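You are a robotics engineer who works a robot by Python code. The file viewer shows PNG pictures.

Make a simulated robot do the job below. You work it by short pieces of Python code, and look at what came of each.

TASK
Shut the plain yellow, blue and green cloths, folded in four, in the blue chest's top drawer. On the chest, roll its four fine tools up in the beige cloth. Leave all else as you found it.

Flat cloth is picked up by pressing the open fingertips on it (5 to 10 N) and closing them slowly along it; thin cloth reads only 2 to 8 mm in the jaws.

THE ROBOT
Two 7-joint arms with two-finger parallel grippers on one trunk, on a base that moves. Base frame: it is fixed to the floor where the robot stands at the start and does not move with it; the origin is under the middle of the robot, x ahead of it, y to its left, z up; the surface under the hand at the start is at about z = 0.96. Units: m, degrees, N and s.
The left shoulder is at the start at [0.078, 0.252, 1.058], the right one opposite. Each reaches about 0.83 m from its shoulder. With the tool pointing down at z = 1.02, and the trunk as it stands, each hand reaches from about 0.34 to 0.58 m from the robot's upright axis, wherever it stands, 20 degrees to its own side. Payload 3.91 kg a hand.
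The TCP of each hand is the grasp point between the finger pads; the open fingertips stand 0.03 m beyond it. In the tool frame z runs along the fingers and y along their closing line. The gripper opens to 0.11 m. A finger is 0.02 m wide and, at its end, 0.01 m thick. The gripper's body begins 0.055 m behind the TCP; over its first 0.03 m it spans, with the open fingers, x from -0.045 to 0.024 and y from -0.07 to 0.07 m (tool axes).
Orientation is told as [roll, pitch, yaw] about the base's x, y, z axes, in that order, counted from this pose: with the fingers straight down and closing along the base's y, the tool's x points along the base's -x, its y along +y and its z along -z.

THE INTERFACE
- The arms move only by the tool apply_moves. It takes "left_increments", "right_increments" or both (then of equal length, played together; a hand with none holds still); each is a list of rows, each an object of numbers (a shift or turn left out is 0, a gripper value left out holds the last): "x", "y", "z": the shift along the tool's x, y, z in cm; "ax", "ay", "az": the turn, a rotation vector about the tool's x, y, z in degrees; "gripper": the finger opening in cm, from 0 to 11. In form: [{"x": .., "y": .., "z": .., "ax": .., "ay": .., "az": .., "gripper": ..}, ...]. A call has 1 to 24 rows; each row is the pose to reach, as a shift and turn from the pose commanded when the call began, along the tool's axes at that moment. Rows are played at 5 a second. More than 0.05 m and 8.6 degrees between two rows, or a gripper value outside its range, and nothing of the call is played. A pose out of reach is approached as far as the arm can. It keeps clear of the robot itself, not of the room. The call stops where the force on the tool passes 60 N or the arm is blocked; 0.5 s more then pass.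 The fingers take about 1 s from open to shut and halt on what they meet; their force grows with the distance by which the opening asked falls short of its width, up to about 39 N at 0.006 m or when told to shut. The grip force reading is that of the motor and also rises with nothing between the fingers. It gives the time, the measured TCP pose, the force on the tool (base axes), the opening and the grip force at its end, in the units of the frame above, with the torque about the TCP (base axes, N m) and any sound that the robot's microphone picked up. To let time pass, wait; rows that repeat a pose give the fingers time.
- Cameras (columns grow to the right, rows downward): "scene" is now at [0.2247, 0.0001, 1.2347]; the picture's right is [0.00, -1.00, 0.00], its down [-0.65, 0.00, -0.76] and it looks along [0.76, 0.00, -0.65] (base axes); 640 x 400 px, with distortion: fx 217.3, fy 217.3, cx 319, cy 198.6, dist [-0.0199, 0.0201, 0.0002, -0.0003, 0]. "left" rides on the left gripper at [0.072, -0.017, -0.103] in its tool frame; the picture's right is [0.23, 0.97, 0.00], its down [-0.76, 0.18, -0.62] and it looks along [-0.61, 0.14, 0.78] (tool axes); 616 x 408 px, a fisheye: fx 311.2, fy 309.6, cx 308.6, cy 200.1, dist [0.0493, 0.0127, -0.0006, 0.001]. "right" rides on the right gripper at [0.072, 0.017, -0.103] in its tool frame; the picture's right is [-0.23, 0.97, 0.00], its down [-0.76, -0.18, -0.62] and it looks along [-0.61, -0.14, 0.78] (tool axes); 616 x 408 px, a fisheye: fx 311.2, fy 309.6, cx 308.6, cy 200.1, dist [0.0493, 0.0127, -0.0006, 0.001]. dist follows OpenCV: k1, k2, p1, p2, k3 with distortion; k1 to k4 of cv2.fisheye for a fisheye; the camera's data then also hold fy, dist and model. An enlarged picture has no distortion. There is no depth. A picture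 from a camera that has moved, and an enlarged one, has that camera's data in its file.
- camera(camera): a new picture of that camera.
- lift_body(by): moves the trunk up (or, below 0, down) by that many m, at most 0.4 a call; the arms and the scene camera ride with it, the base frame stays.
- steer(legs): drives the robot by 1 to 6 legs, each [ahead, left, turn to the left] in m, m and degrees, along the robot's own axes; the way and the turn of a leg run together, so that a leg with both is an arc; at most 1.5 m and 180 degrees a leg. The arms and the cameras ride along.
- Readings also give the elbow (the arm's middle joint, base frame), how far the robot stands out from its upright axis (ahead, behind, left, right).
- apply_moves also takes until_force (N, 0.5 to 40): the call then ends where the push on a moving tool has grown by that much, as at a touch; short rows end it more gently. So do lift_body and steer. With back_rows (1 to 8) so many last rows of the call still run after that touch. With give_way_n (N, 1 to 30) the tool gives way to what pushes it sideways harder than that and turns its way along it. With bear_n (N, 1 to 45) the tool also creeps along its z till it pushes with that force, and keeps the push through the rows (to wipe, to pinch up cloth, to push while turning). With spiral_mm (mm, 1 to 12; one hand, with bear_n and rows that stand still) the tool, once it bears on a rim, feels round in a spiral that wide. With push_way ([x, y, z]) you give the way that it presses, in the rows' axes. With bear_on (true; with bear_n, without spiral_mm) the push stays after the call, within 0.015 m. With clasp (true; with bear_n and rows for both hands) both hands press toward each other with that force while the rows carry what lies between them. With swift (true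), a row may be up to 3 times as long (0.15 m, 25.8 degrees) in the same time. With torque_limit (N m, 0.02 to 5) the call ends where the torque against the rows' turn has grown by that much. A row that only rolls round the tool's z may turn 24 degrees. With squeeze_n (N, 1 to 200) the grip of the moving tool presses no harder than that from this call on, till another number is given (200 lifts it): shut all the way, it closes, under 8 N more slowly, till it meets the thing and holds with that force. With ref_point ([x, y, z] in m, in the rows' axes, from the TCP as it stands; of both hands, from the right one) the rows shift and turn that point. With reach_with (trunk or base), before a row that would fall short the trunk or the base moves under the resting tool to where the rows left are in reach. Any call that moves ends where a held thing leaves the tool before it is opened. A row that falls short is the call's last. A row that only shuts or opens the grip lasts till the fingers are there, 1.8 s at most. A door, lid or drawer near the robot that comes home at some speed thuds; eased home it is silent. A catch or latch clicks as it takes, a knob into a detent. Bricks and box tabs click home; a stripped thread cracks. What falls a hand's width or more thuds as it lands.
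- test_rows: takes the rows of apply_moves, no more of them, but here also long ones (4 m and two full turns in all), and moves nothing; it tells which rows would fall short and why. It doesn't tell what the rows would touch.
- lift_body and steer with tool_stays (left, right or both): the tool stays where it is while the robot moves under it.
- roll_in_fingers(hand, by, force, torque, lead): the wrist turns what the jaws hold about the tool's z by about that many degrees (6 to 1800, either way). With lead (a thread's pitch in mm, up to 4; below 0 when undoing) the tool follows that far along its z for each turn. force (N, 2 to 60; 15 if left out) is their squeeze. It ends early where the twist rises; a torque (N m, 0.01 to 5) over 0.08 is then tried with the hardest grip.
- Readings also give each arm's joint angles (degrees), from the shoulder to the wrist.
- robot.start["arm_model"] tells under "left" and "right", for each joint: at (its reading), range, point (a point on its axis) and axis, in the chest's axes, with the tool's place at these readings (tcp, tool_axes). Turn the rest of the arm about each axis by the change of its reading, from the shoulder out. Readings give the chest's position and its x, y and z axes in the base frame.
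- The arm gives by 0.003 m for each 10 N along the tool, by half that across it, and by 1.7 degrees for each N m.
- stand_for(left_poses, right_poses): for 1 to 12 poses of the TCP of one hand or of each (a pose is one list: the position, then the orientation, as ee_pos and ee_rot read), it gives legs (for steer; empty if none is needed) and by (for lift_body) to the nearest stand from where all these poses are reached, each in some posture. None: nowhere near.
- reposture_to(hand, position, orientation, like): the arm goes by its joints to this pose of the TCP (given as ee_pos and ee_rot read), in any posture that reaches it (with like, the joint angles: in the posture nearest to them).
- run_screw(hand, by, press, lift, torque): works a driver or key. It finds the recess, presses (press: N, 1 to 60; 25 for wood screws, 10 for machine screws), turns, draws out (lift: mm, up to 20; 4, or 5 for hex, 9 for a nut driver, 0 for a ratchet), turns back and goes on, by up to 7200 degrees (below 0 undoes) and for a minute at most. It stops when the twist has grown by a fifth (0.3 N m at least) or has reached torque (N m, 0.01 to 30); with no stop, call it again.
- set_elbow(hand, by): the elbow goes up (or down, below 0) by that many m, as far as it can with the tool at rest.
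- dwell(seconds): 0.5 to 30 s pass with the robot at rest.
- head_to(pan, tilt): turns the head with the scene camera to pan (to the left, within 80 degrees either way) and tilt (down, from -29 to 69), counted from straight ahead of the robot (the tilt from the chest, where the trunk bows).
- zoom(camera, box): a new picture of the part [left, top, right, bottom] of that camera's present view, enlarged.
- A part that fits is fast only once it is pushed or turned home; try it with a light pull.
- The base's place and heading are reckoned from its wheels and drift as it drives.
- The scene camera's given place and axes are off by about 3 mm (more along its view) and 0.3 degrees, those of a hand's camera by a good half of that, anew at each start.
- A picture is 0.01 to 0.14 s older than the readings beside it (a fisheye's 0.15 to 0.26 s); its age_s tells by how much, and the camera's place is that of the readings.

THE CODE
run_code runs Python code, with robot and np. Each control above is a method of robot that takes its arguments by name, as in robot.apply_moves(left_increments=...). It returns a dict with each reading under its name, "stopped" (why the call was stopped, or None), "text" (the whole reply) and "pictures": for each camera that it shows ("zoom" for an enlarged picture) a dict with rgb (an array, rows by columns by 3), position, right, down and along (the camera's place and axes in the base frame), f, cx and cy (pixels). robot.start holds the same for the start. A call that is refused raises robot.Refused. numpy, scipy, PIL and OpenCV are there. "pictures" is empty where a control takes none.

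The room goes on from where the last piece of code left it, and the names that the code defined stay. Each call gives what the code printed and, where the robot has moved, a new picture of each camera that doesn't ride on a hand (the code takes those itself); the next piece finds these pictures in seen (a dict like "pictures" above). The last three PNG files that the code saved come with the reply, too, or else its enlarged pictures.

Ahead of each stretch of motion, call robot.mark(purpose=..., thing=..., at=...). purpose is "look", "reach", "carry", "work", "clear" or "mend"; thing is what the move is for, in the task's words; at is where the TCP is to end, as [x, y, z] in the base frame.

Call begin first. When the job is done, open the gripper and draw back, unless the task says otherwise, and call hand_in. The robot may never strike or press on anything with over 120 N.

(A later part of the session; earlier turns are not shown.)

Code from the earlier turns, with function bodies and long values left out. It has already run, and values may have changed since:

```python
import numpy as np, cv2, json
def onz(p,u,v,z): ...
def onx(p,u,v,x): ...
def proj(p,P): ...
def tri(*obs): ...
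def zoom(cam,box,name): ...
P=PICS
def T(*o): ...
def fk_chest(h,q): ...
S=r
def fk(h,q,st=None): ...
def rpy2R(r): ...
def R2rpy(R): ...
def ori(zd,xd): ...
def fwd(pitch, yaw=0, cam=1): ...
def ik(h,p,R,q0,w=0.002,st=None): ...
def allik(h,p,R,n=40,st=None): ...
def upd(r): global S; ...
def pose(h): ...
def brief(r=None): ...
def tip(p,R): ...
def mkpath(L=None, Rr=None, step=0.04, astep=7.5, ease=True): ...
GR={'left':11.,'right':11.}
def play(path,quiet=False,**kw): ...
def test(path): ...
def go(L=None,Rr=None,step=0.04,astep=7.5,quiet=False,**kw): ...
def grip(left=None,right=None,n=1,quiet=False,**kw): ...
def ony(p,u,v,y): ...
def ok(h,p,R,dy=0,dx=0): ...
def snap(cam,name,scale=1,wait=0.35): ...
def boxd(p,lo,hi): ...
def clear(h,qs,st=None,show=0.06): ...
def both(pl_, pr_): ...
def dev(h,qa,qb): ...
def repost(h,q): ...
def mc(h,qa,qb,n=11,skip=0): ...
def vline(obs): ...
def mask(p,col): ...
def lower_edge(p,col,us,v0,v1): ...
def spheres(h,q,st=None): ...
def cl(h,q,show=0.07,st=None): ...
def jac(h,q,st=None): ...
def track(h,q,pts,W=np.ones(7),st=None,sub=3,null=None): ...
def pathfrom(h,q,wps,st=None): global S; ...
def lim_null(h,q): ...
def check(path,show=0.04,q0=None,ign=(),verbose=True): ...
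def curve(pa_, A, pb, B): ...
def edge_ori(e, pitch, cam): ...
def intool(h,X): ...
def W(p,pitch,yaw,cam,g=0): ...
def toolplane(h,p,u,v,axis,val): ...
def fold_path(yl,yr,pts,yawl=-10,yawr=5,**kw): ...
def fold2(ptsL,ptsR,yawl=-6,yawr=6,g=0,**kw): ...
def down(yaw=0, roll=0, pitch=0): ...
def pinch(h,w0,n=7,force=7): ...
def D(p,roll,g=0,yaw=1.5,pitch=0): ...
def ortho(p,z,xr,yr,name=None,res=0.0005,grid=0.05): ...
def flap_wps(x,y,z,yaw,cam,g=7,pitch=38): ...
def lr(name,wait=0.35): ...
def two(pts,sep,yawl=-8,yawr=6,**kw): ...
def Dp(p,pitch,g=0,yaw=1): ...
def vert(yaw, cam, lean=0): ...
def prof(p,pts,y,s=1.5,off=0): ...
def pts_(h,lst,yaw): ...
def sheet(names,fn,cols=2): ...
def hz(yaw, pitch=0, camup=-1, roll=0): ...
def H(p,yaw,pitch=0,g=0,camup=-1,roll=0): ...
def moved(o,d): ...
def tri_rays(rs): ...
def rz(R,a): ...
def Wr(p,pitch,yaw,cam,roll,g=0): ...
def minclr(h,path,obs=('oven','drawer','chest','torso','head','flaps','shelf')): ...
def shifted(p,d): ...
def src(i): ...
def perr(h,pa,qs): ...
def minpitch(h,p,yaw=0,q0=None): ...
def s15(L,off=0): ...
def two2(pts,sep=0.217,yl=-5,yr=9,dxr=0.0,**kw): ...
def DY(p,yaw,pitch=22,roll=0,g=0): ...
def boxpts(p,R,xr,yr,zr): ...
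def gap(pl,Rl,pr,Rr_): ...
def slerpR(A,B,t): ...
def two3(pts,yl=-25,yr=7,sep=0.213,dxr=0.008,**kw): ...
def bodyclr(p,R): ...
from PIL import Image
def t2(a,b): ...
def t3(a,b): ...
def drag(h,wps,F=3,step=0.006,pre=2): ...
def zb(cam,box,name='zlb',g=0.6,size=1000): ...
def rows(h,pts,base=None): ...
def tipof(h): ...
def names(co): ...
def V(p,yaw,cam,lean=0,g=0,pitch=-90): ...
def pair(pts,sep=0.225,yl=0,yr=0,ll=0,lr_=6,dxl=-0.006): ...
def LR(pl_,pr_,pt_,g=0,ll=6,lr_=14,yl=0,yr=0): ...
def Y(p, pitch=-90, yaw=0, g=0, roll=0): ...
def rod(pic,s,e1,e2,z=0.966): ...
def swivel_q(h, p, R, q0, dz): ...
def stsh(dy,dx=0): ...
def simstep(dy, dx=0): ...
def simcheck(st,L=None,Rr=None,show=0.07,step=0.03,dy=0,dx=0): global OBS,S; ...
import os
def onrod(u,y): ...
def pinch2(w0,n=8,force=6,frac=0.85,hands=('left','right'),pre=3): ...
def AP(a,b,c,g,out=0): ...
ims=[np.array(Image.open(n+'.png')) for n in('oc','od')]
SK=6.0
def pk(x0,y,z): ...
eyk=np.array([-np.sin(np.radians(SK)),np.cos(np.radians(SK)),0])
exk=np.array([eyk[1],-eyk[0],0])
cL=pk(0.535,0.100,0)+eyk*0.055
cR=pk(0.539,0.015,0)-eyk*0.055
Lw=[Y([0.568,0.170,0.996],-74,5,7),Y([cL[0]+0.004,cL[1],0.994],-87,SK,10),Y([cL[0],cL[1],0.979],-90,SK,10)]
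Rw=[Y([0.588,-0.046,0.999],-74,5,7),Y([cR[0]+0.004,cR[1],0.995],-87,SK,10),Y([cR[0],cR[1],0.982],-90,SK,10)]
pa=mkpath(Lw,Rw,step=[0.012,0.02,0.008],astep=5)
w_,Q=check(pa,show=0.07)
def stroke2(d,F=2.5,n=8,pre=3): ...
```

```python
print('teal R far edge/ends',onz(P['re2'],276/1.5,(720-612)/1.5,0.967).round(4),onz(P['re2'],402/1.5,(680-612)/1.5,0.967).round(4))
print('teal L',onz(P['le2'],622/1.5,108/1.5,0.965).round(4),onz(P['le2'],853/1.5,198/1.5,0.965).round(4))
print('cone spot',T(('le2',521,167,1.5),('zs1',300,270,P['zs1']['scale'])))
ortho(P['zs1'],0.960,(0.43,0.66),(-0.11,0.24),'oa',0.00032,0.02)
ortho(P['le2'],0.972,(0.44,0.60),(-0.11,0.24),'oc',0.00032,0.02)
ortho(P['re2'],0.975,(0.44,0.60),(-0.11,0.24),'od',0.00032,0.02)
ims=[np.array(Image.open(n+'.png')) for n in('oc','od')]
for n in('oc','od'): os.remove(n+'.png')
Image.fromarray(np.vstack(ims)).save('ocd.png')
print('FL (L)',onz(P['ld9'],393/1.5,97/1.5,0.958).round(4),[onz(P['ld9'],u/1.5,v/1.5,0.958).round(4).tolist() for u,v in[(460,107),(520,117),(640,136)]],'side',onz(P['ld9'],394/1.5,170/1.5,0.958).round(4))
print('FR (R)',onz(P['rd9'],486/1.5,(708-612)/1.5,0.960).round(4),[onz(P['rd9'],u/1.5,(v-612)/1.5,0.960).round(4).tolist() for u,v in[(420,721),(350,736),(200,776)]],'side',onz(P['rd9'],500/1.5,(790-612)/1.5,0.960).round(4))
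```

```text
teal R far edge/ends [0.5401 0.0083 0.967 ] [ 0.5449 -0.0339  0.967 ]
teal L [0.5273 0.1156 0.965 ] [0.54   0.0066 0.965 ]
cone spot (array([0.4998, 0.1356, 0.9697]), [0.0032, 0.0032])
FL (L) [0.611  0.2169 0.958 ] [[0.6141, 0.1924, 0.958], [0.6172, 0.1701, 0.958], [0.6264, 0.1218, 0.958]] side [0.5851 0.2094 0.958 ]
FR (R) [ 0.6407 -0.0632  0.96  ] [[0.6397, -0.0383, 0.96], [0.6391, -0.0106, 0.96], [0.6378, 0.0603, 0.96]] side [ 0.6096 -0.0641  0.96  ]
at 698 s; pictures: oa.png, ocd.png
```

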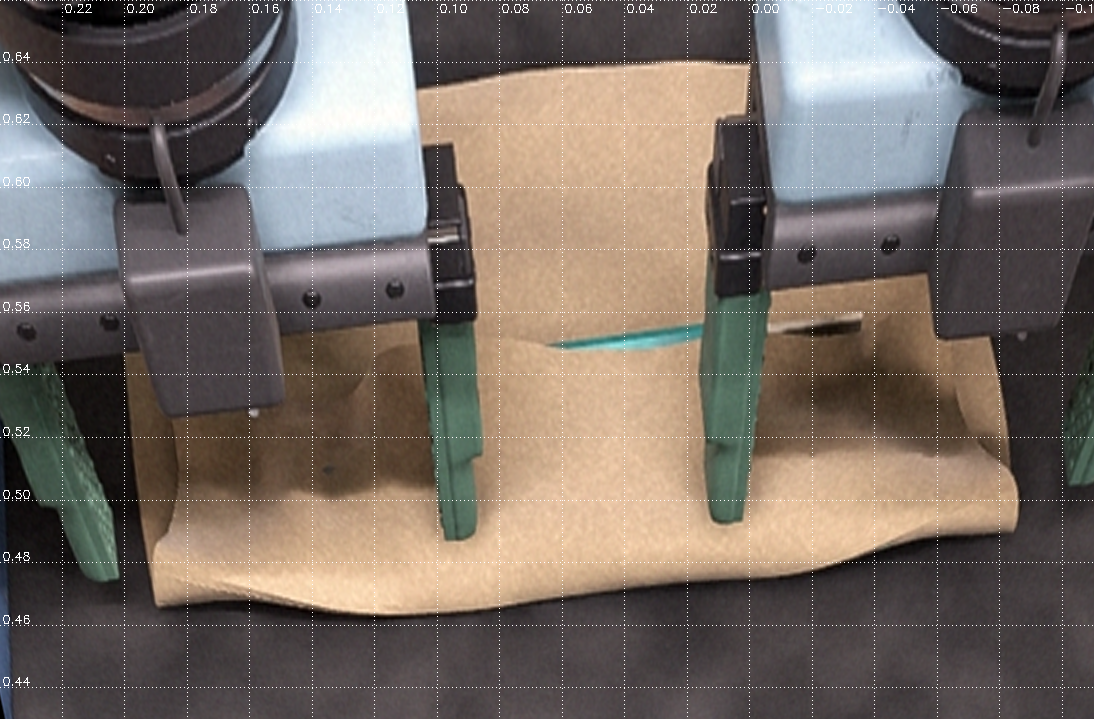

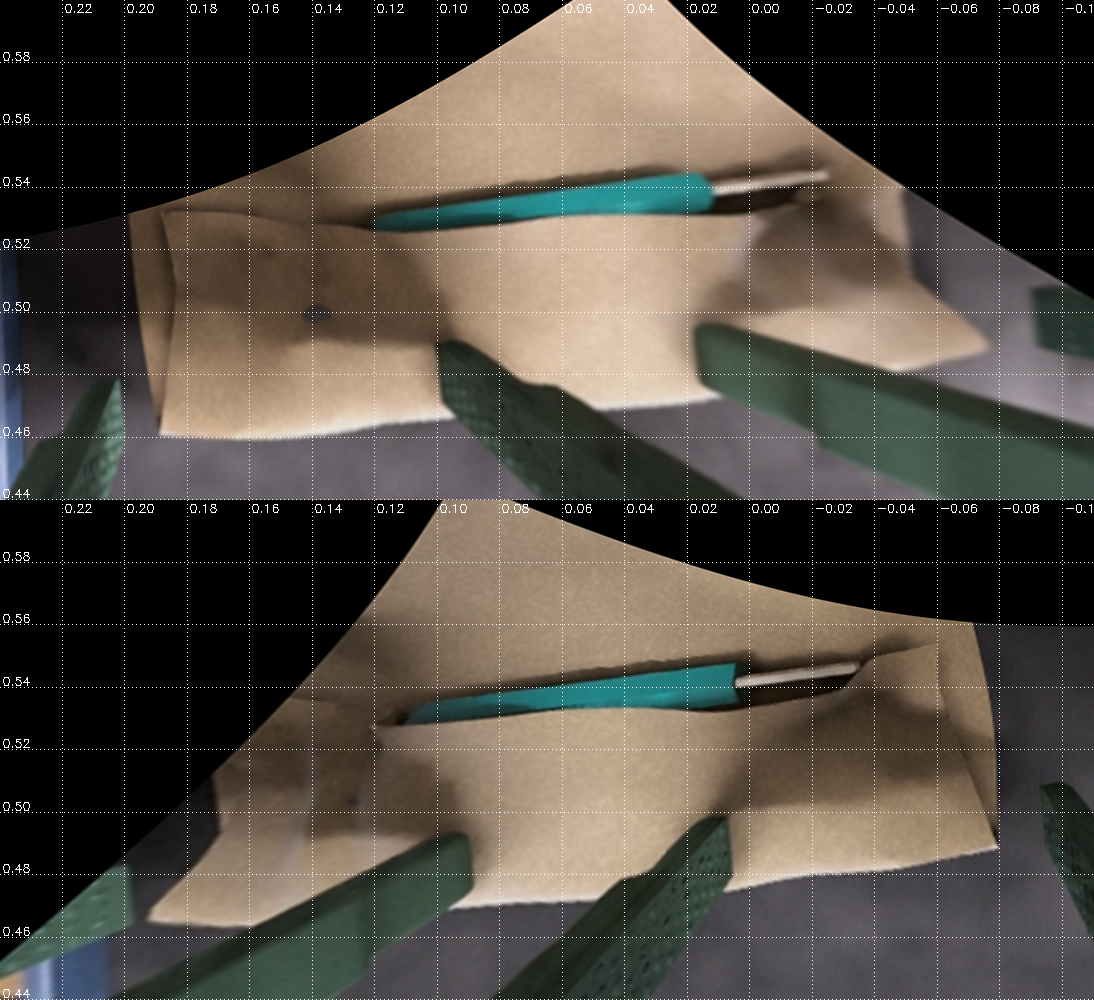

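```python
tl,tr=tipof('left'),tipof('right')
Lw=[Y(tl+[0.002,0,0.016],-90,SK,10),Y([0.545,0.172,0.998],-81,7,6.5),Y([0.606,0.185,0.982],-72,7,4.3)]
Rw=[Y(tr+[0.002,0,0.016],-90,SK,10),Y([0.565,-0.039,1.0],-81,4,6.5),Y([0.631,-0.0345,0.985],-72,2.5,4.3)]
pa=mkpath(Lw,Rw,step=[0.012,0.025,0.022],astep=5); w_,Q=check(pa,show=0.07); r=test(pa)
robot.mark(purpose='reach',thing='beige cloth',at=list(Rw[-1][0]))
if w_>0.012: play(pa)
lr('e3')
def foot(h,box,nm,zc):
    z_=zb(h,box,nm,g=0.7,size=900); p,R=pose(h);w=S[h+'_gripper_width']
    im=np.array(Image.open(nm+'.png'))
    for sy in(-1,1):
        pts=np.array([p+R@[x,sy*(w/2+t),0.03] for x,t in[(-0.01,0),(0.01,0),(0.01,0.01),(-0.01,0.01)]])
        for dz,col in((0,(255,0,0)),(zc-pts[:,2].min(),(0,0,255))):
            uv=(proj(z_,pts+[0,0,dz])*z_['scale']).astype(np.int32); cv2.polylines(im,[uv],True,col,1)
    Image.fromarray(im).save(nm+'.png'); return z_
foot('left',[220,60,400,190],'zl1',0.958); foot('right',[210,60,390,190],'zr1',0.961)
```

```text
left 8 rows; end q [ 101.   19. -109.   72.   82.  -66. -116.] elbow [0.328 0.388 1.269] err 0.0 min|j6| 66.0 max j4 89.0 {'shelf': (0.032, 'wrist', 6), 'flaps': (0.032, 'wrist', 6), 'shelfL': (0.022, 'body', 7)}
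right 8 rows; end q [  87.   13.  -82.   60.   65.  -77. -134.] elbow [ 0.331 -0.241  1.202] err 0.0 min|j6| 77.0 max j4 84.0 {'shelf': (0.014, 'wrist', 5), 'flaps': (0.014, 'wrist', 5)}
  hands (0.034, 'body', 'body', 1)
8 rows: every row is in reach
t 700.5 stopped: None base [-0.0018, 0.0536, 0.2] chest [-0.0151, 0.0551, 1.2609] out [0.68, 0.28, 0.41, 0.37]
  L [0.5973 0.1835 1.0083] tip [0.6064 0.1848 0.9797] z [ 0.3   0.04 -0.95] x [0.95 0.12 0.31] w 0.0428 gf 0.1 F [0.5, -0.9, 0.1]
     q [100.6, 18.7, -108.1, 71.1, 81.9, -66.2, -116.7] elb [0.329, 0.3871, 1.2659]
  R [ 0.622  -0.0357  1.012 ] tip [ 0.6312 -0.0354  0.9835] z [ 0.31  0.01 -0.95] x [0.95 0.04 0.31] w 0.0431 gf 0.1 F [1.2, -0.2, -0.8]
     q [86.5, 12.6, -81.0, 60.0, 64.5, -77.5, -134.6] elb [0.3309, -0.2401, 1.199]
  ! left joints allow a turn about the tool's z of: [50.0, -290.0]
  ! right joints allow a turn about the tool's z of: [340.0, -40.0]
  ! stops so far: 1
at 701 s; pictures: scene, lre3.png, zl1.png, zr1.png
```

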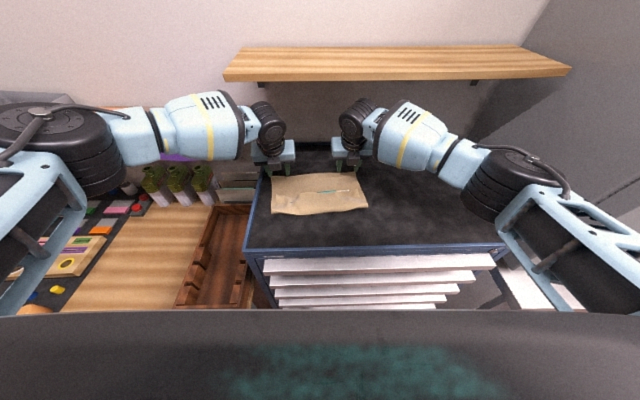

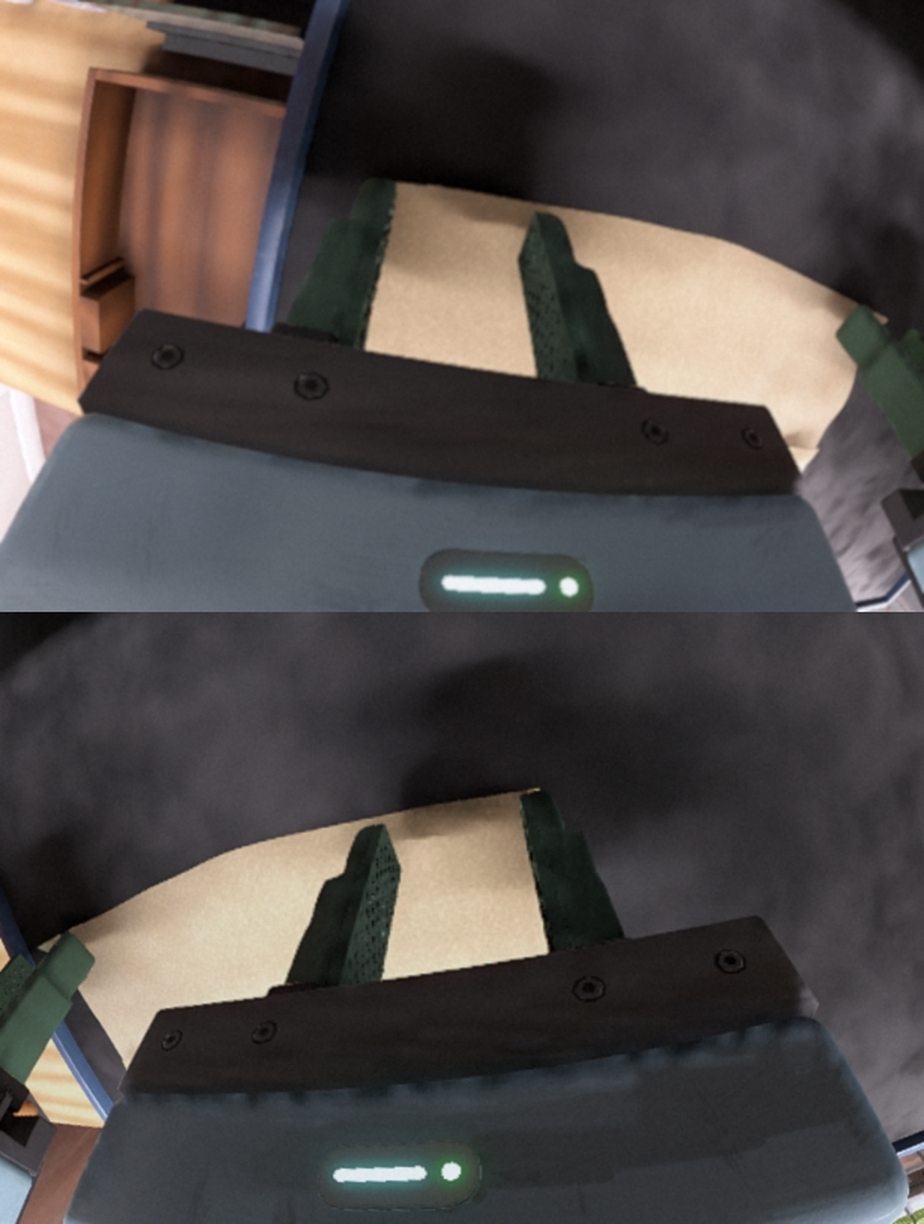

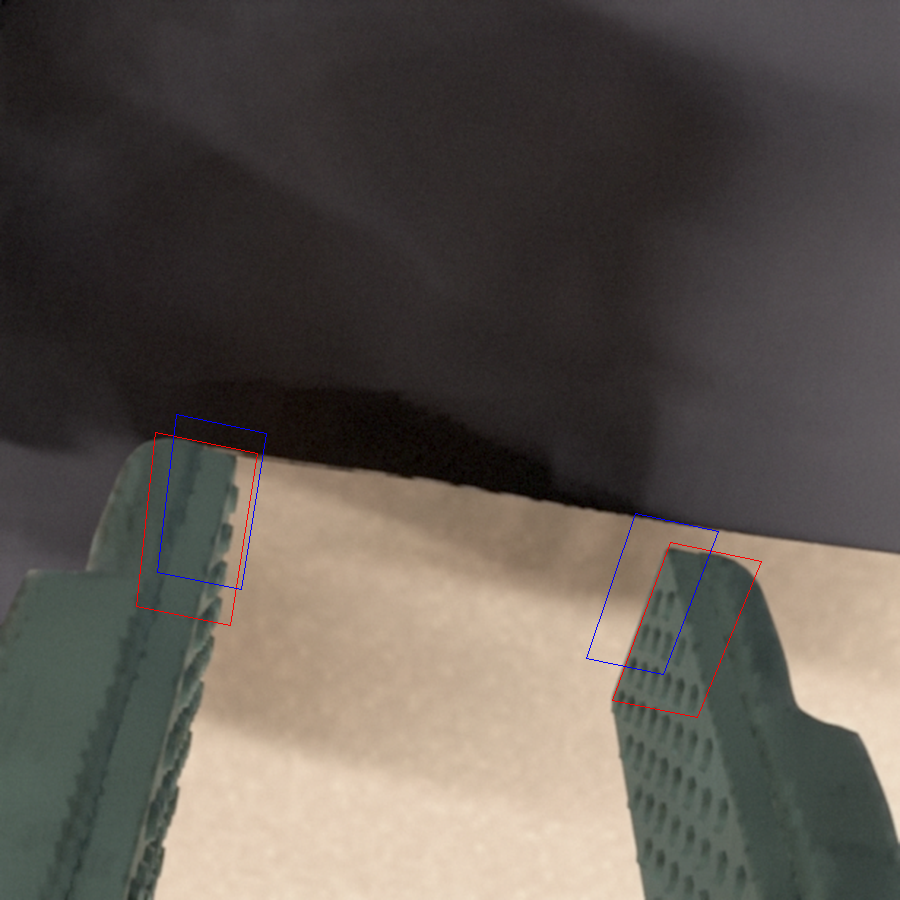

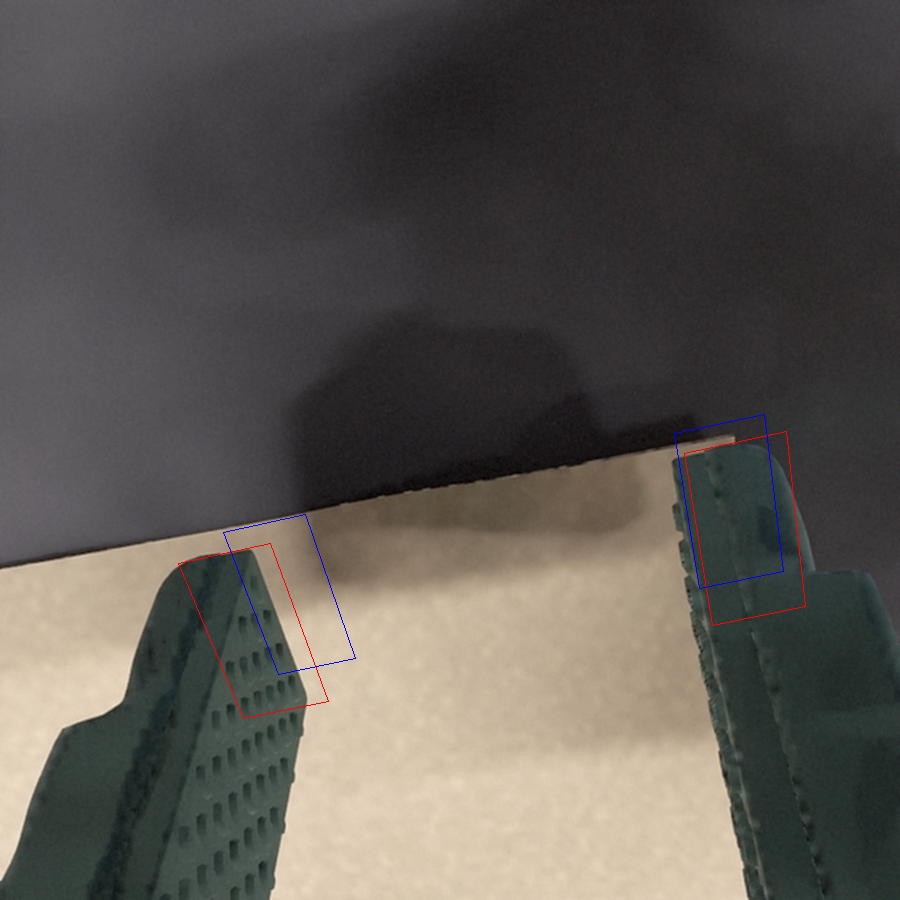

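```python
Lw=[Y([0.6138,0.1845,0.9625],-72,7,4.3)]; Rw=[Y([0.6385,-0.0345,0.966],-72,2.5,4.3)]
pa=mkpath(Lw,Rw,step=0.009); w_,Q=check(pa,show=0.05)
robot.mark(purpose='reach',thing='beige cloth',at=list(Rw[-1][0]))
play(pa)
robot.mark(purpose='work',thing='beige cloth',at=list(Rw[-1][0]+[0,0.018,0]))
pinch2({'left':4.3,'right':4.3},force=5.5)
lr('e4')
zl=zb('left',[230,80,390,200],'zl1',g=0.6,size=600)
zr=zb('right',[220,80,380,200],'zr1',g=0.6,size=600)
```

```text
left 4 rows; end q [  99.   17. -108.   68.   81.  -64. -118.] elbow [0.33  0.381 1.254] err 0.0 min|j6| 64.0 max j4 71.0 {'shelf': (0.036, 'wrist', 0), 'flaps': (0.036, 'wrist', 0), 'shelfL': (0.021, 'body', 3)}
right 4 rows; end q [  85.   11.  -81.   56.   64.  -75. -136.] elbow [ 0.331 -0.231  1.191] err 0.0 min|j6| 75.0 max j4 59.0 {'shelf': (0.02, 'wrist', 0), 'flaps': (0.02, 'wrist', 0)}
t 701.8 stopped: None base [-0.0018, 0.0536, 0.2] chest [-0.015, 0.0552, 1.2609] out [0.69, 0.28, 0.4, 0.36]
  L [0.6041 0.183  0.9915] tip [0.6132 0.1843 0.9629] z [ 0.3   0.04 -0.95] x [0.95 0.11 0.31] w 0.0428 gf 0.1 F [0.5, -0.9, 0.0]
     q [98.5, 17.4, -108.1, 67.8, 81.3, -64.9, -118.1] elb [0.3311, 0.3799, 1.2539]
  R [ 0.6287 -0.0343  0.9945] tip [ 0.6379 -0.0338  0.966 ] z [ 0.31  0.02 -0.95] x [0.95 0.04 0.31] w 0.0431 gf 0.1 F [0.7, -0.2, -0.7]
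     q [85.1, 11.1, -81.0, 56.1, 64.1, -75.1, -136.4] elb [0.3311, -0.2309, 1.191]
  ! left joints allow a turn about the tool's z of: [50.0, -290.0]
  ! right joints allow a turn about the tool's z of: [340.0, -30.0]
  ! stops so far: 1
t 704.5 stopped: None base [-0.0018, 0.0536, 0.2] chest [-0.016, 0.0551, 1.2607] out [0.69, 0.28, 0.39, 0.34]
  L [0.6066 0.1666 0.9886] tip [0.6158 0.1679 0.9601] z [ 0.31  0.04 -0.95] x [0.94 0.12 0.31] w 0.0019 gf 39.4 F [0.2, 0.2, 5.0]
     q [97.6, 14.7, -107.5, 65.1, 81.0, -65.1, -117.7] elb [0.3339, 0.3639, 1.2486]
  R [ 0.628  -0.016   0.9929] tip [ 0.6374 -0.0155  0.9644] z [ 0.31  0.02 -0.95] x [0.95 0.04 0.31] w 0.0015 gf 38.7 F [1.5, -1.5, 4.6]
     q [84.9, 8.4, -81.1, 54.1, 63.3, -74.8, -135.9] elb [0.3321, -0.2161, 1.1901]
  ! left joints allow a turn about the tool's z of: [50.0, -330.0]
  ! right joints allow a turn about the tool's z of: [340.0, -40.0]
  ! stops so far: 1
at 704 s; pictures: scene, lre4.png, zl1.png, zr1.png
```

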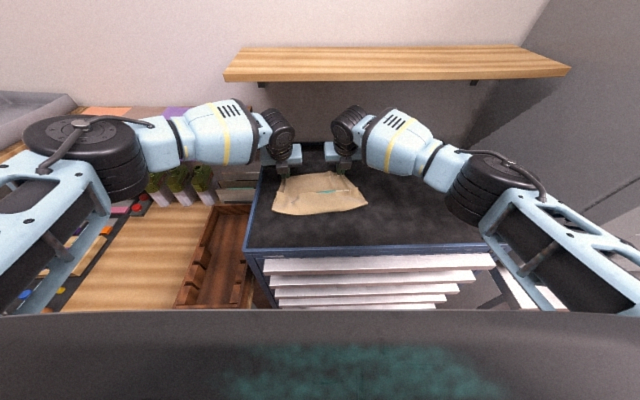

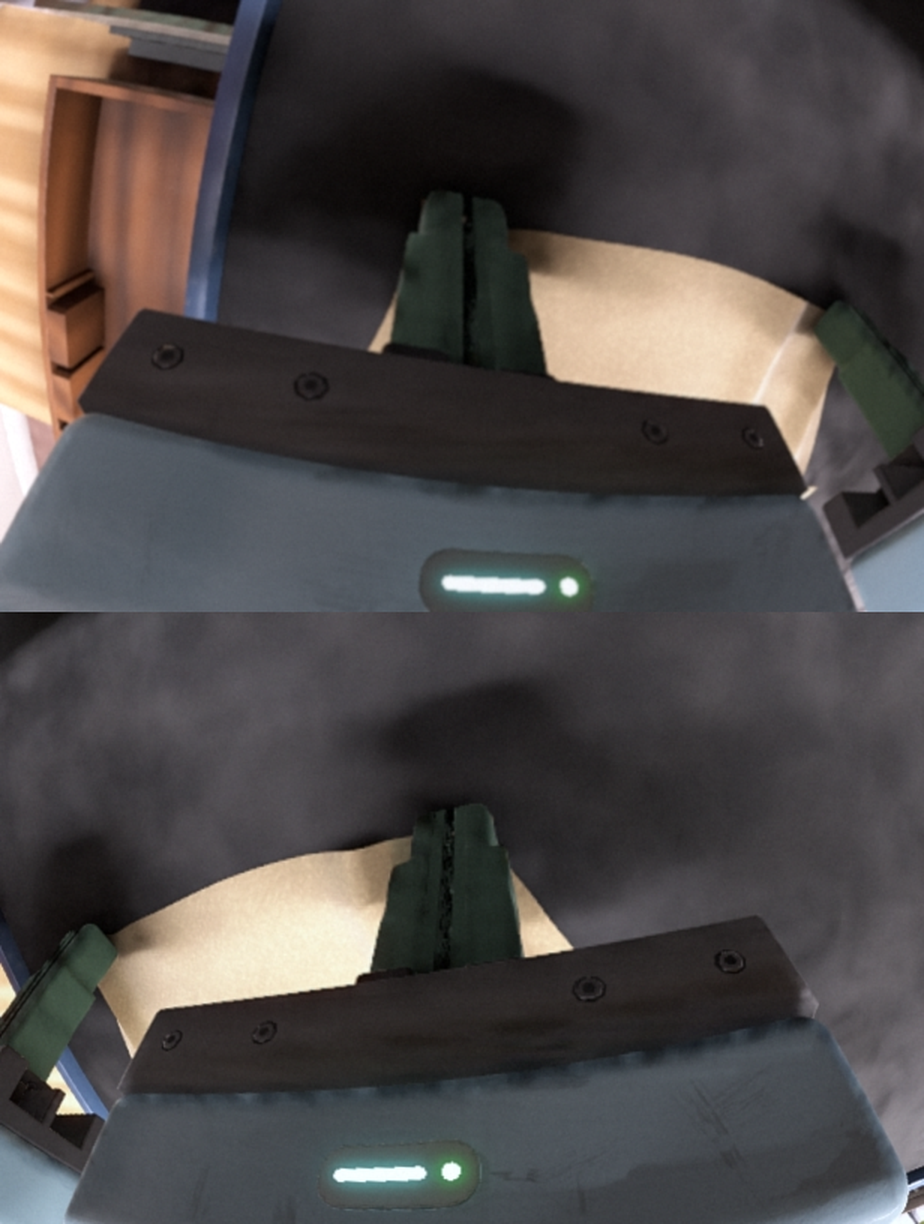

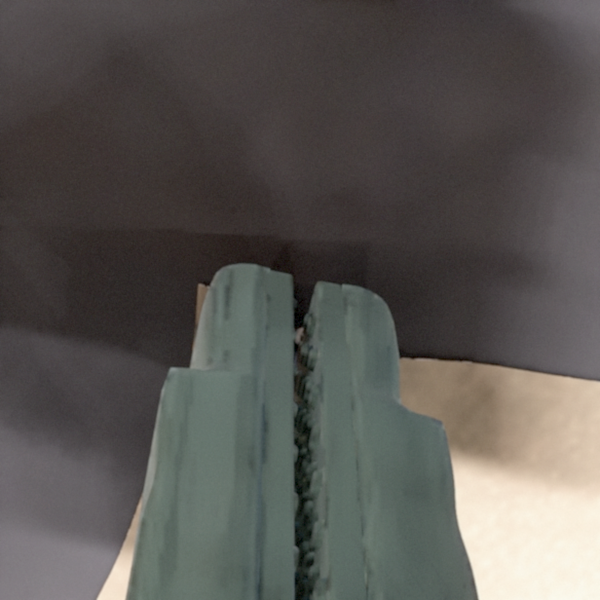

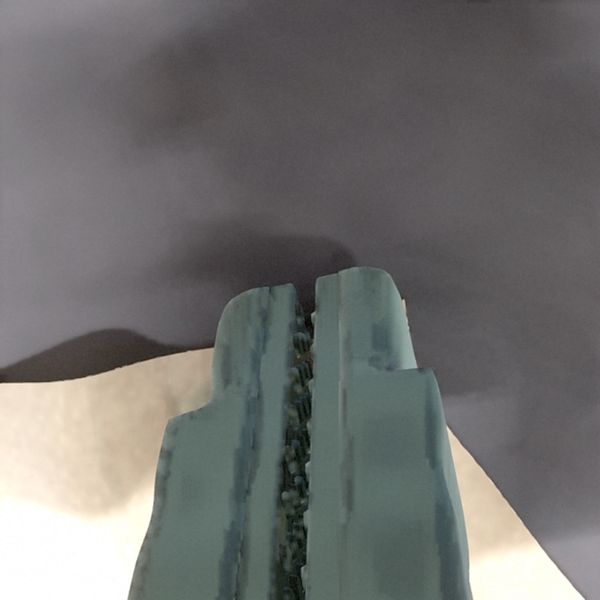

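```python
tL,tR=tipof('left'),tipof('right')
def BP(a,b,c,g,out=0,da=0): return (Y(tL-exk*(a+da)+eyk*out+[0,0,b],c,6.5,g),Y(tR-exk*(a-da)-eyk*out+[0,0,b],c,2.5+min(1,a/0.06)*3.5,g))
seq=[BP(0.001,0.008,-71,0),BP(0.010,0.030,-66,0),BP(0.034,0.058,-59,0),BP(0.072,0.073,-52,0),BP(0.115,0.066,-46,0),BP(0.148,0.047,-41,0)]
pa=mkpath([s[0] for s in seq],[s[1] for s in seq],step=[0.006,0.012,0.015,0.015,0.015,0.013]); w_,Q=check(pa,show=0.06); r=test(pa)
seq2=seq+[BP(0.18,0.016,-38,0)]
check(mkpath([s[0] for s in seq2],[s[1] for s in seq2],step=0.02),show=0.06)
robot.mark(purpose='work',thing='beige cloth',at=list(seq2[-1][1][0]))
if w_>0.012: play(pa)
lr('e5')
z1=zb('scene',[255,165,385,250],'zs1',g=0.8,size=1000)
```

```text
left 16 rows; end q [ 105.   23. -118.  122.   35.  -85.  -61.] elbow [0.32  0.412 1.285] err 0.0 min|j6| 64.0 max j4 122.0 {'shelf': (0.042, 'wrist', 1), 'flaps': (0.042, 'wrist', 1), 'chest': (0.058, 'body', 0), 'shelfL': (0.037, 'body', 0)}
right 16 rows; end q [ 80.  33. -90. 121.  23. -83. -95.] elbow [ 0.285 -0.354  1.167] err 0.0 min|j6| 75.0 max j4 121.0 {'shelf': (0.028, 'wrist', 2), 'flaps': (0.028, 'wrist', 2)}
  hands (0.019, 'body', 'body', 0)
16 rows: every row is in reach
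left 14 rows; end q [ 100.   19. -122.  125.   28.  -92.  -54.] elbow [0.326 0.395 1.257] err 0.0 min|j6| 64.0 max j4 125.0 {'shelf': (0.042, 'wrist', 0), 'flaps': (0.042, 'wrist', 0), 'chest': (0.03, 'body', 13), 'shelfL': (0.037, 'body', 0)}
right 14 rows; end q [ 75.  34. -94. 125.  13. -86. -90.] elbow [ 0.272 -0.36   1.143] err 0.0 min|j6| 75.0 max j4 125.0 {'shelf': (0.027, 'wrist', 0), 'flaps': (0.027, 'wrist', 0), 'chest': (0.034, 'body', 13)}
  hands (0.02, 'body', 'body', 2)
t 708.2 stopped: None base [-0.0017, 0.0536, 0.2] chest [-0.0153, 0.0553, 1.261] out [0.5, 0.28, 0.43, 0.47]
  L [0.4462 0.1496 1.0243] tip [0.4688 0.1519 1.0047] z [ 0.75  0.08 -0.65] x [0.65 0.07 0.76] w 0.0019 gf 38.6 F [0.4, -2.1, 0.7]
     q [104.4, 22.9, -118.2, 122.2, 34.4, -84.6, -61.0] elb [0.32, 0.4129, 1.2818]
  R [ 0.4677 -0.0322  1.0285] tip [ 0.4901 -0.0299  1.0087] z [ 0.75  0.08 -0.66] x [0.66 0.06 0.75] w 0.0015 gf 38.7 F [1.8, -0.8, -1.9]
     q [78.7, 33.1, -89.1, 120.7, 23.4, -83.8, -95.2] elb [0.285, -0.3529, 1.164]
  ! left joints allow a turn about the tool's z of: [140.0, -320.0]
  ! right joints allow a turn about the tool's z of: [230.0, -130.0]
  ! stops so far: 1
at 708 s; pictures: scene, lre5.png, zs1.png
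```

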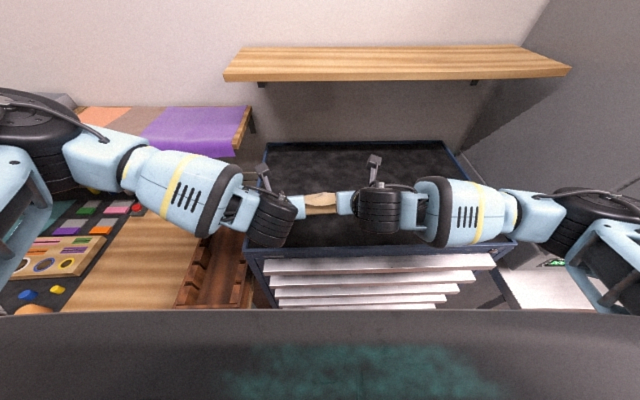

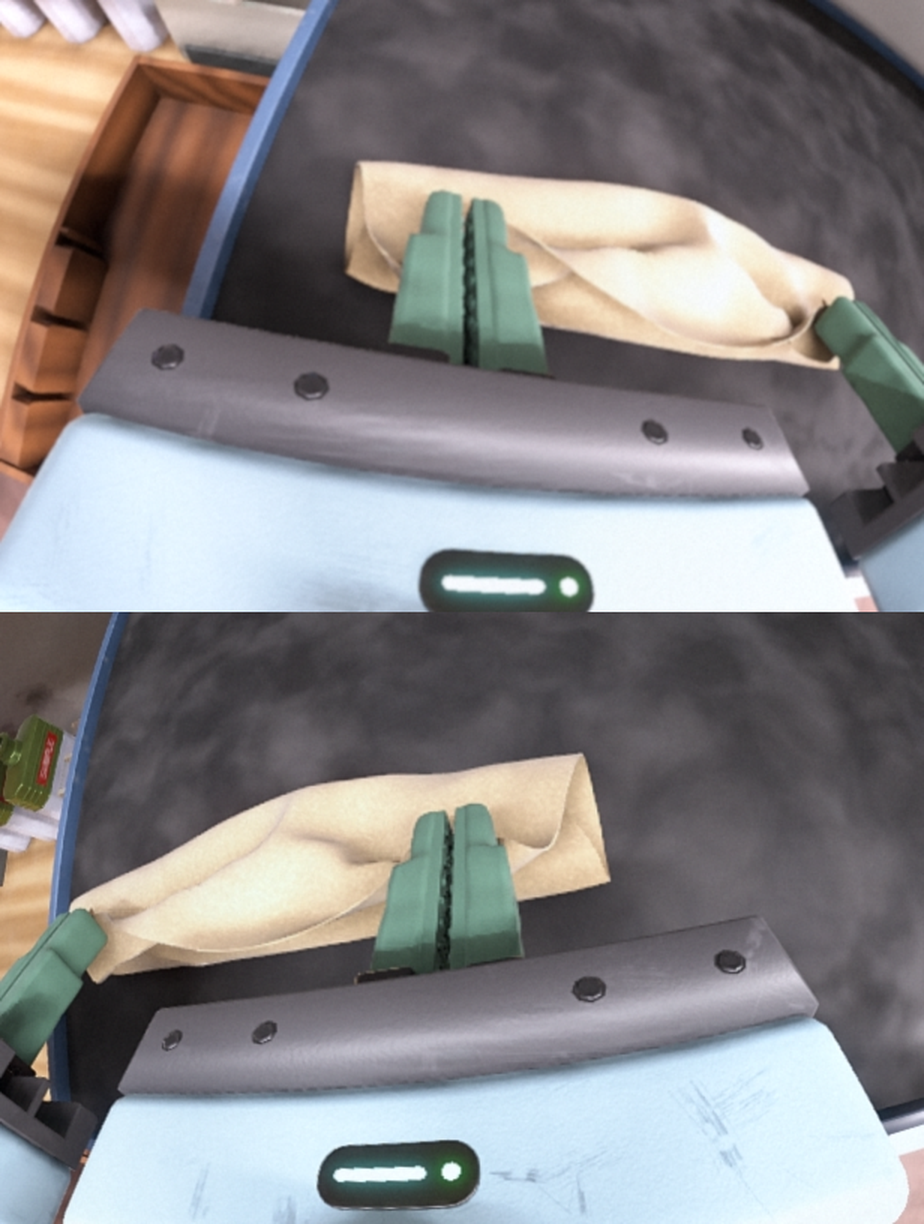

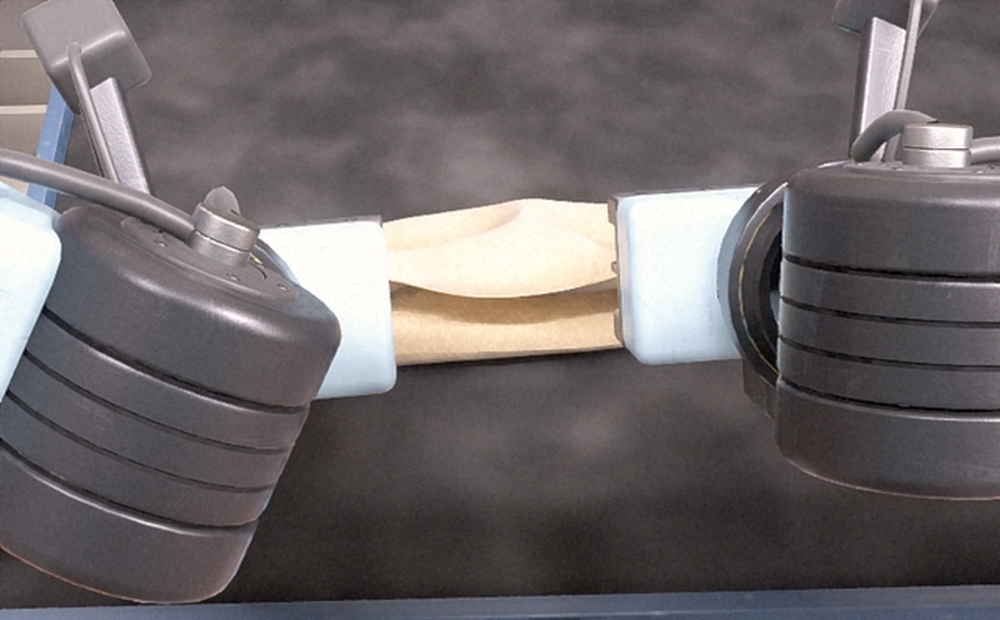

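```python
s_=P['zs1']['scale']
print('near fold scene',[onz(P['zs1'],u/s_,v/s_,0.962).round(3).tolist() for u,v in[(400,365),(500,359),(620,350)]])
print('far fold L',[onz(P['le5'],u/1.5,v/1.5,0.968).round(3).tolist() for u,v in[(357,162),(480,175),(600,182),(700,202),(780,243),(848,282)]])
print('far fold R',[onz(P['re5'],u/1.5,(v-612)/1.5,0.970).round(3).tolist() for u,v in[(582,754),(480,766),(400,774),(300,789),(190,845),(75,903)]])
print('near fold L',[onz(P['le5'],u/1.5,v/1.5,0.966).round(3).tolist() for u,v in[(347,272),(550,328),(700,357),(838,366)]])
print('near fold R',[onz(P['re5'],u/1.5,(v-612)/1.5,0.968).round(3).tolist() for u,v in[(608,881),(520,898),(370,938),(200,967),(100,980)]])
print('edge mid',T(('zs1',500,297,s_),('le5',720,345,1.5)),T(('zs1',500,297,s_),('re5',225,952-612,1.5)))
zl=zb('left',[210,80,616,280],'zl1',g=1.0,size=1000)
zr=zb('right',[20,70,430,270],'zr1',g=1.0,size=1000)
```

```text
near fold scene [[0.46, 0.092, 0.962], [0.463, 0.053, 0.962], [0.467, 0.007, 0.962]]
far fold L [[0.495, 0.198, 0.968], [0.506, 0.147, 0.968], [0.523, 0.093, 0.968], [0.534, 0.037, 0.968], [0.532, -0.021, 0.968], [0.53, -0.084, 0.968]]
far fold R [[0.536, -0.077, 0.97], [0.535, -0.033, 0.97], [0.537, 0.003, 0.97], [0.538, 0.053, 0.97], [0.519, 0.12, 0.97], [0.497, 0.219, 0.97]]
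near fold L [[0.45, 0.187, 0.966], [0.451, 0.102, 0.966], [0.458, 0.025, 0.966], [0.477, -0.081, 0.966]]
near fold R [[0.48, -0.081, 0.968], [0.476, -0.045, 0.968], [0.464, 0.018, 0.968], [0.455, 0.11, 0.968], [0.45, 0.191, 0.968]]
edge mid (array([0.452 , 0.0534, 1.0129]), [0.0008, 0.0008]) (array([0.4544, 0.0555, 1.0129]), [0.0031, 0.0031])
at 708 s; pictures: zl1.png, zr1.png
```

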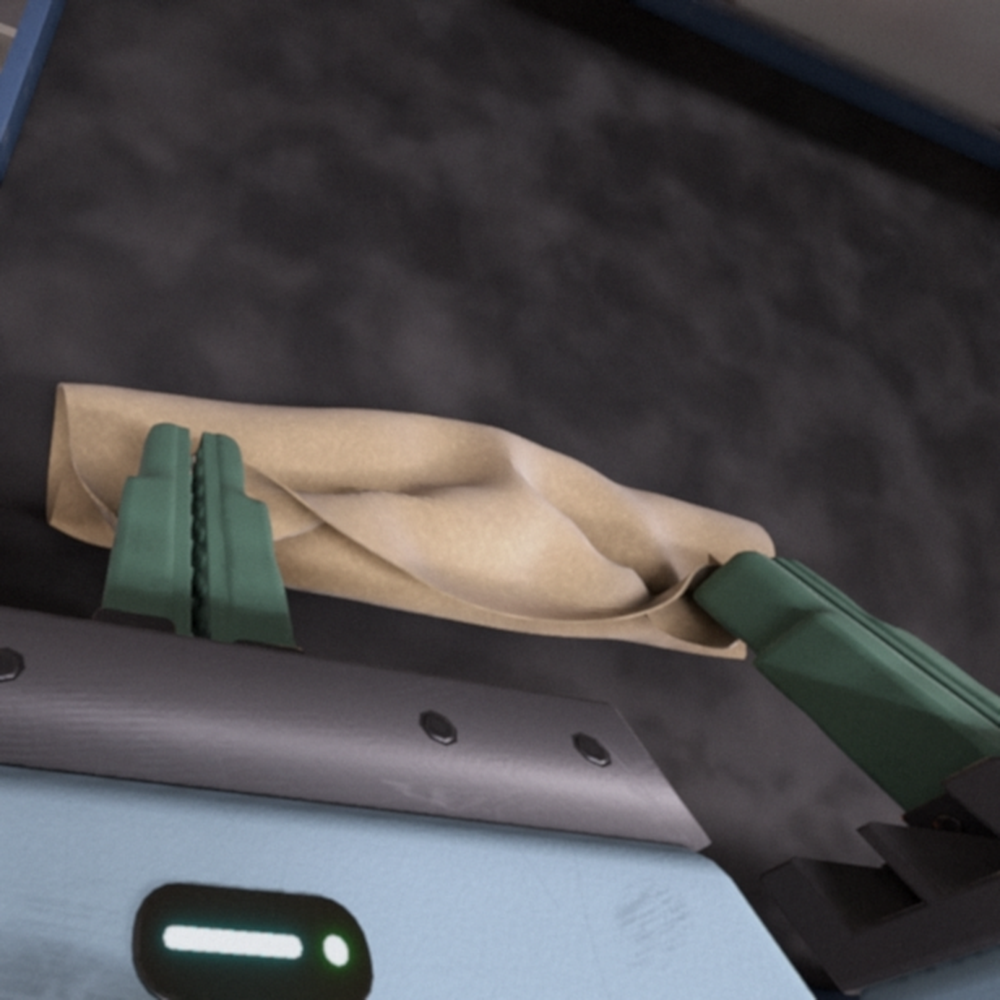

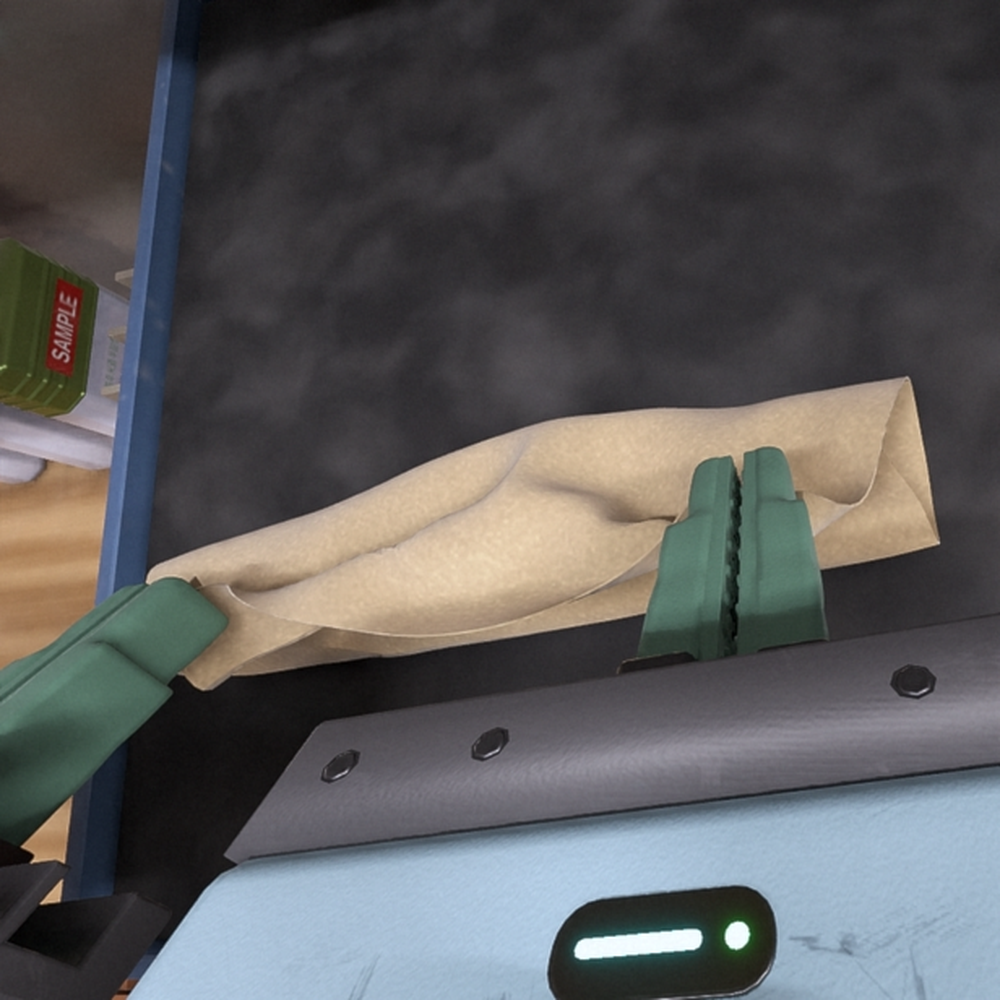

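```python
seq=[BP(0.168,0.031,-39,0,0.001),BP(0.183,0.017,-37,0,0.002)]
pa=mkpath([s[0] for s in seq],[s[1] for s in seq],step=0.009); w_,Q=check(pa,show=0.06); r=test(pa)
robot.mark(purpose='work',thing='beige cloth',at=list(seq[-1][1][0]))
if w_>0.012: play(pa)
lr('e6')
print('far fold L',[onz(P['le6'],u/1.5,v/1.5,0.968).round(3).tolist() for u,v in[(357,162)]])
```

```text
left 7 rows; end q [ 100.   19. -122.  126.   26.  -93.  -53.] elbow [0.327 0.395 1.254] err 0.0 min|j6| 85.0 max j4 126.0 {'chest': (0.029, 'body', 6)}
right 7 rows; end q [ 74.  35. -94. 126.  11. -86. -90.] elbow [ 0.27  -0.362  1.14 ] err 0.0 min|j6| 84.0 max j4 126.0 {'chest': (0.034, 'body', 6)}
  hands (0.022, 'body', 'body', 0)
7 rows: every row is in reach
t 710.2 stopped: None base [-0.0018, 0.0536, 0.2] chest [-0.0152, 0.055, 1.261] out [0.46, 0.28, 0.41, 0.48]
  L [0.4098 0.1478 0.9956] tip [0.4336 0.1505 0.9775] z [ 0.79  0.09 -0.6 ] x [0.6  0.07 0.8 ] w 0.0019 gf 38.7 F [0.9, -2.3, 0.8]
     q [99.6, 19.6, -122.2, 126.2, 26.3, -93.2, -53.4] elb [0.3259, 0.395, 1.2539]
  R [ 0.4325 -0.0401  1.    ] tip [ 0.4564 -0.0376  0.982 ] z [ 0.8   0.08 -0.6 ] x [0.6  0.06 0.8 ] w 0.0015 gf 39.7 F [1.8, -0.6, -1.4]
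     q [73.8, 35.0, -94.0, 126.5, 10.6, -86.1, -90.1] elb [0.2689, -0.3631, 1.14]
  ! left joints allow a turn about the tool's z of: [150.0, -320.0]
  ! right joints allow a turn about the tool's z of: [230.0, -130.0]
  ! stops so far: 1
far fold L [[0.449, 0.192, 0.968]]
at 710 s; pictures: scene, lre6.png
```

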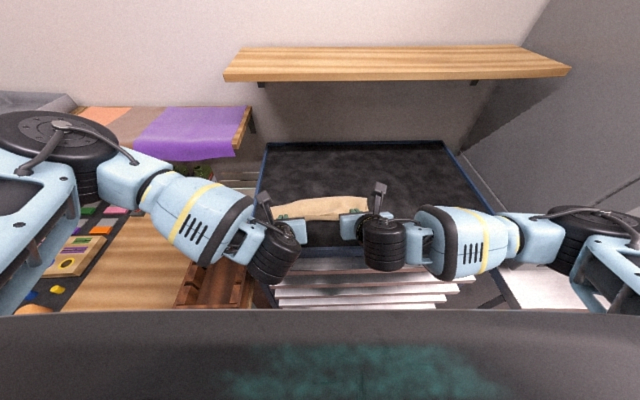

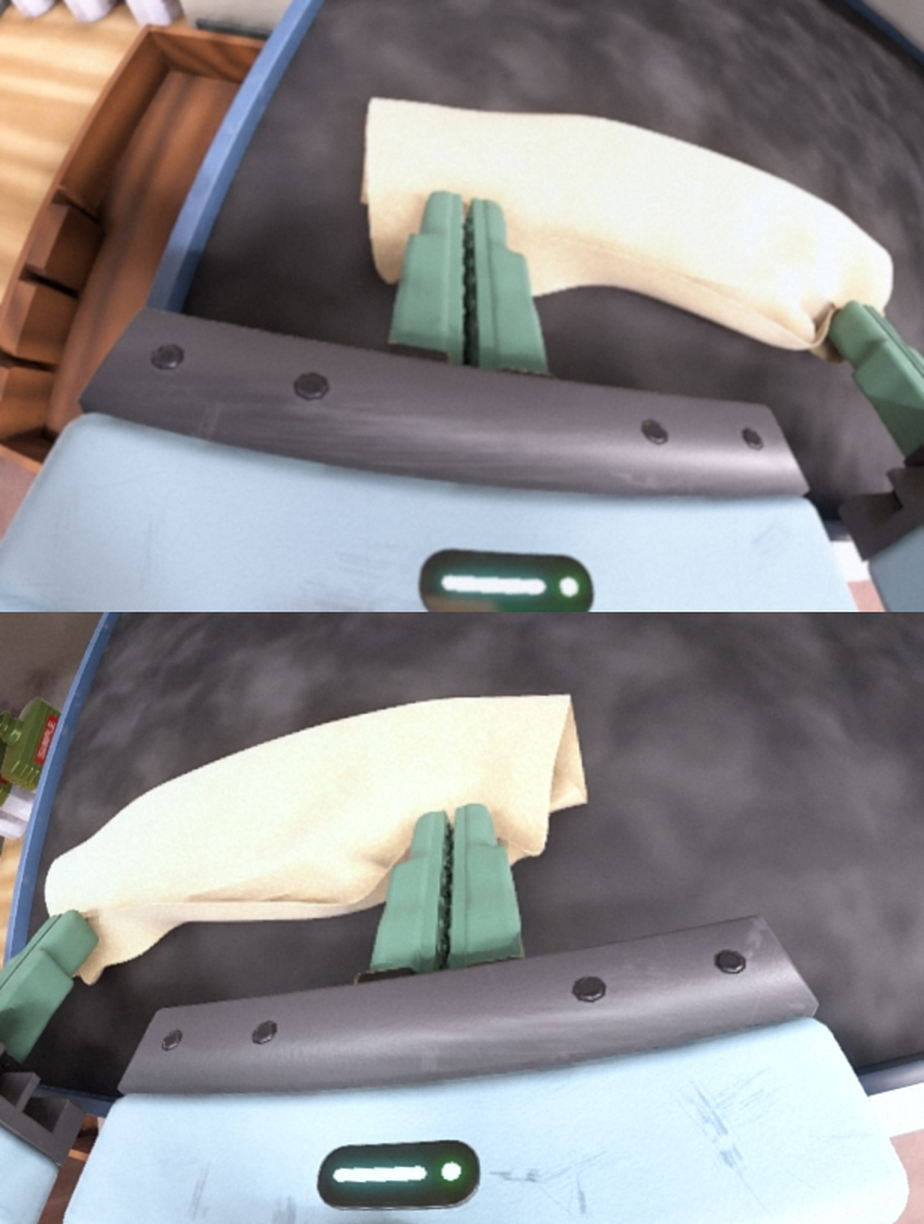

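```python
zl=zb('left',[220,40,616,260],'zl1',g=1.3,size=1000)
zr=zb('right',[10,30,410,260],'zr1',g=1.3,size=1000)
z1=zb('scene',[265,185,375,240],'zs1',g=1.0,size=1000)
print('far fold L',[onz(P['le6'],u/1.5,v/1.5,0.968).round(3).tolist() for u,v in[(371,98),(480,110),(600,117),(700,148),(800,188),(885,250)]])
print('far fold R',[onz(P['re6'],u/1.5,(v-612)/1.5,0.970).round(3).tolist() for u,v in[(570,695),(450,698),(330,720),(160,785),(55,860)]])
```

```text
far fold L [[0.477, 0.197, 0.968], [0.487, 0.156, 0.968], [0.506, 0.106, 0.968], [0.513, 0.055, 0.968], [0.52, -0.011, 0.968], [0.513, -0.088, 0.968]]
far fold R [[0.518, -0.081, 0.97], [0.524, -0.032, 0.97], [0.524, 0.021, 0.97], [0.511, 0.117, 0.97], [0.483, 0.201, 0.97]]
at 710 s; pictures: zl1.png, zr1.png, zs1.png
```

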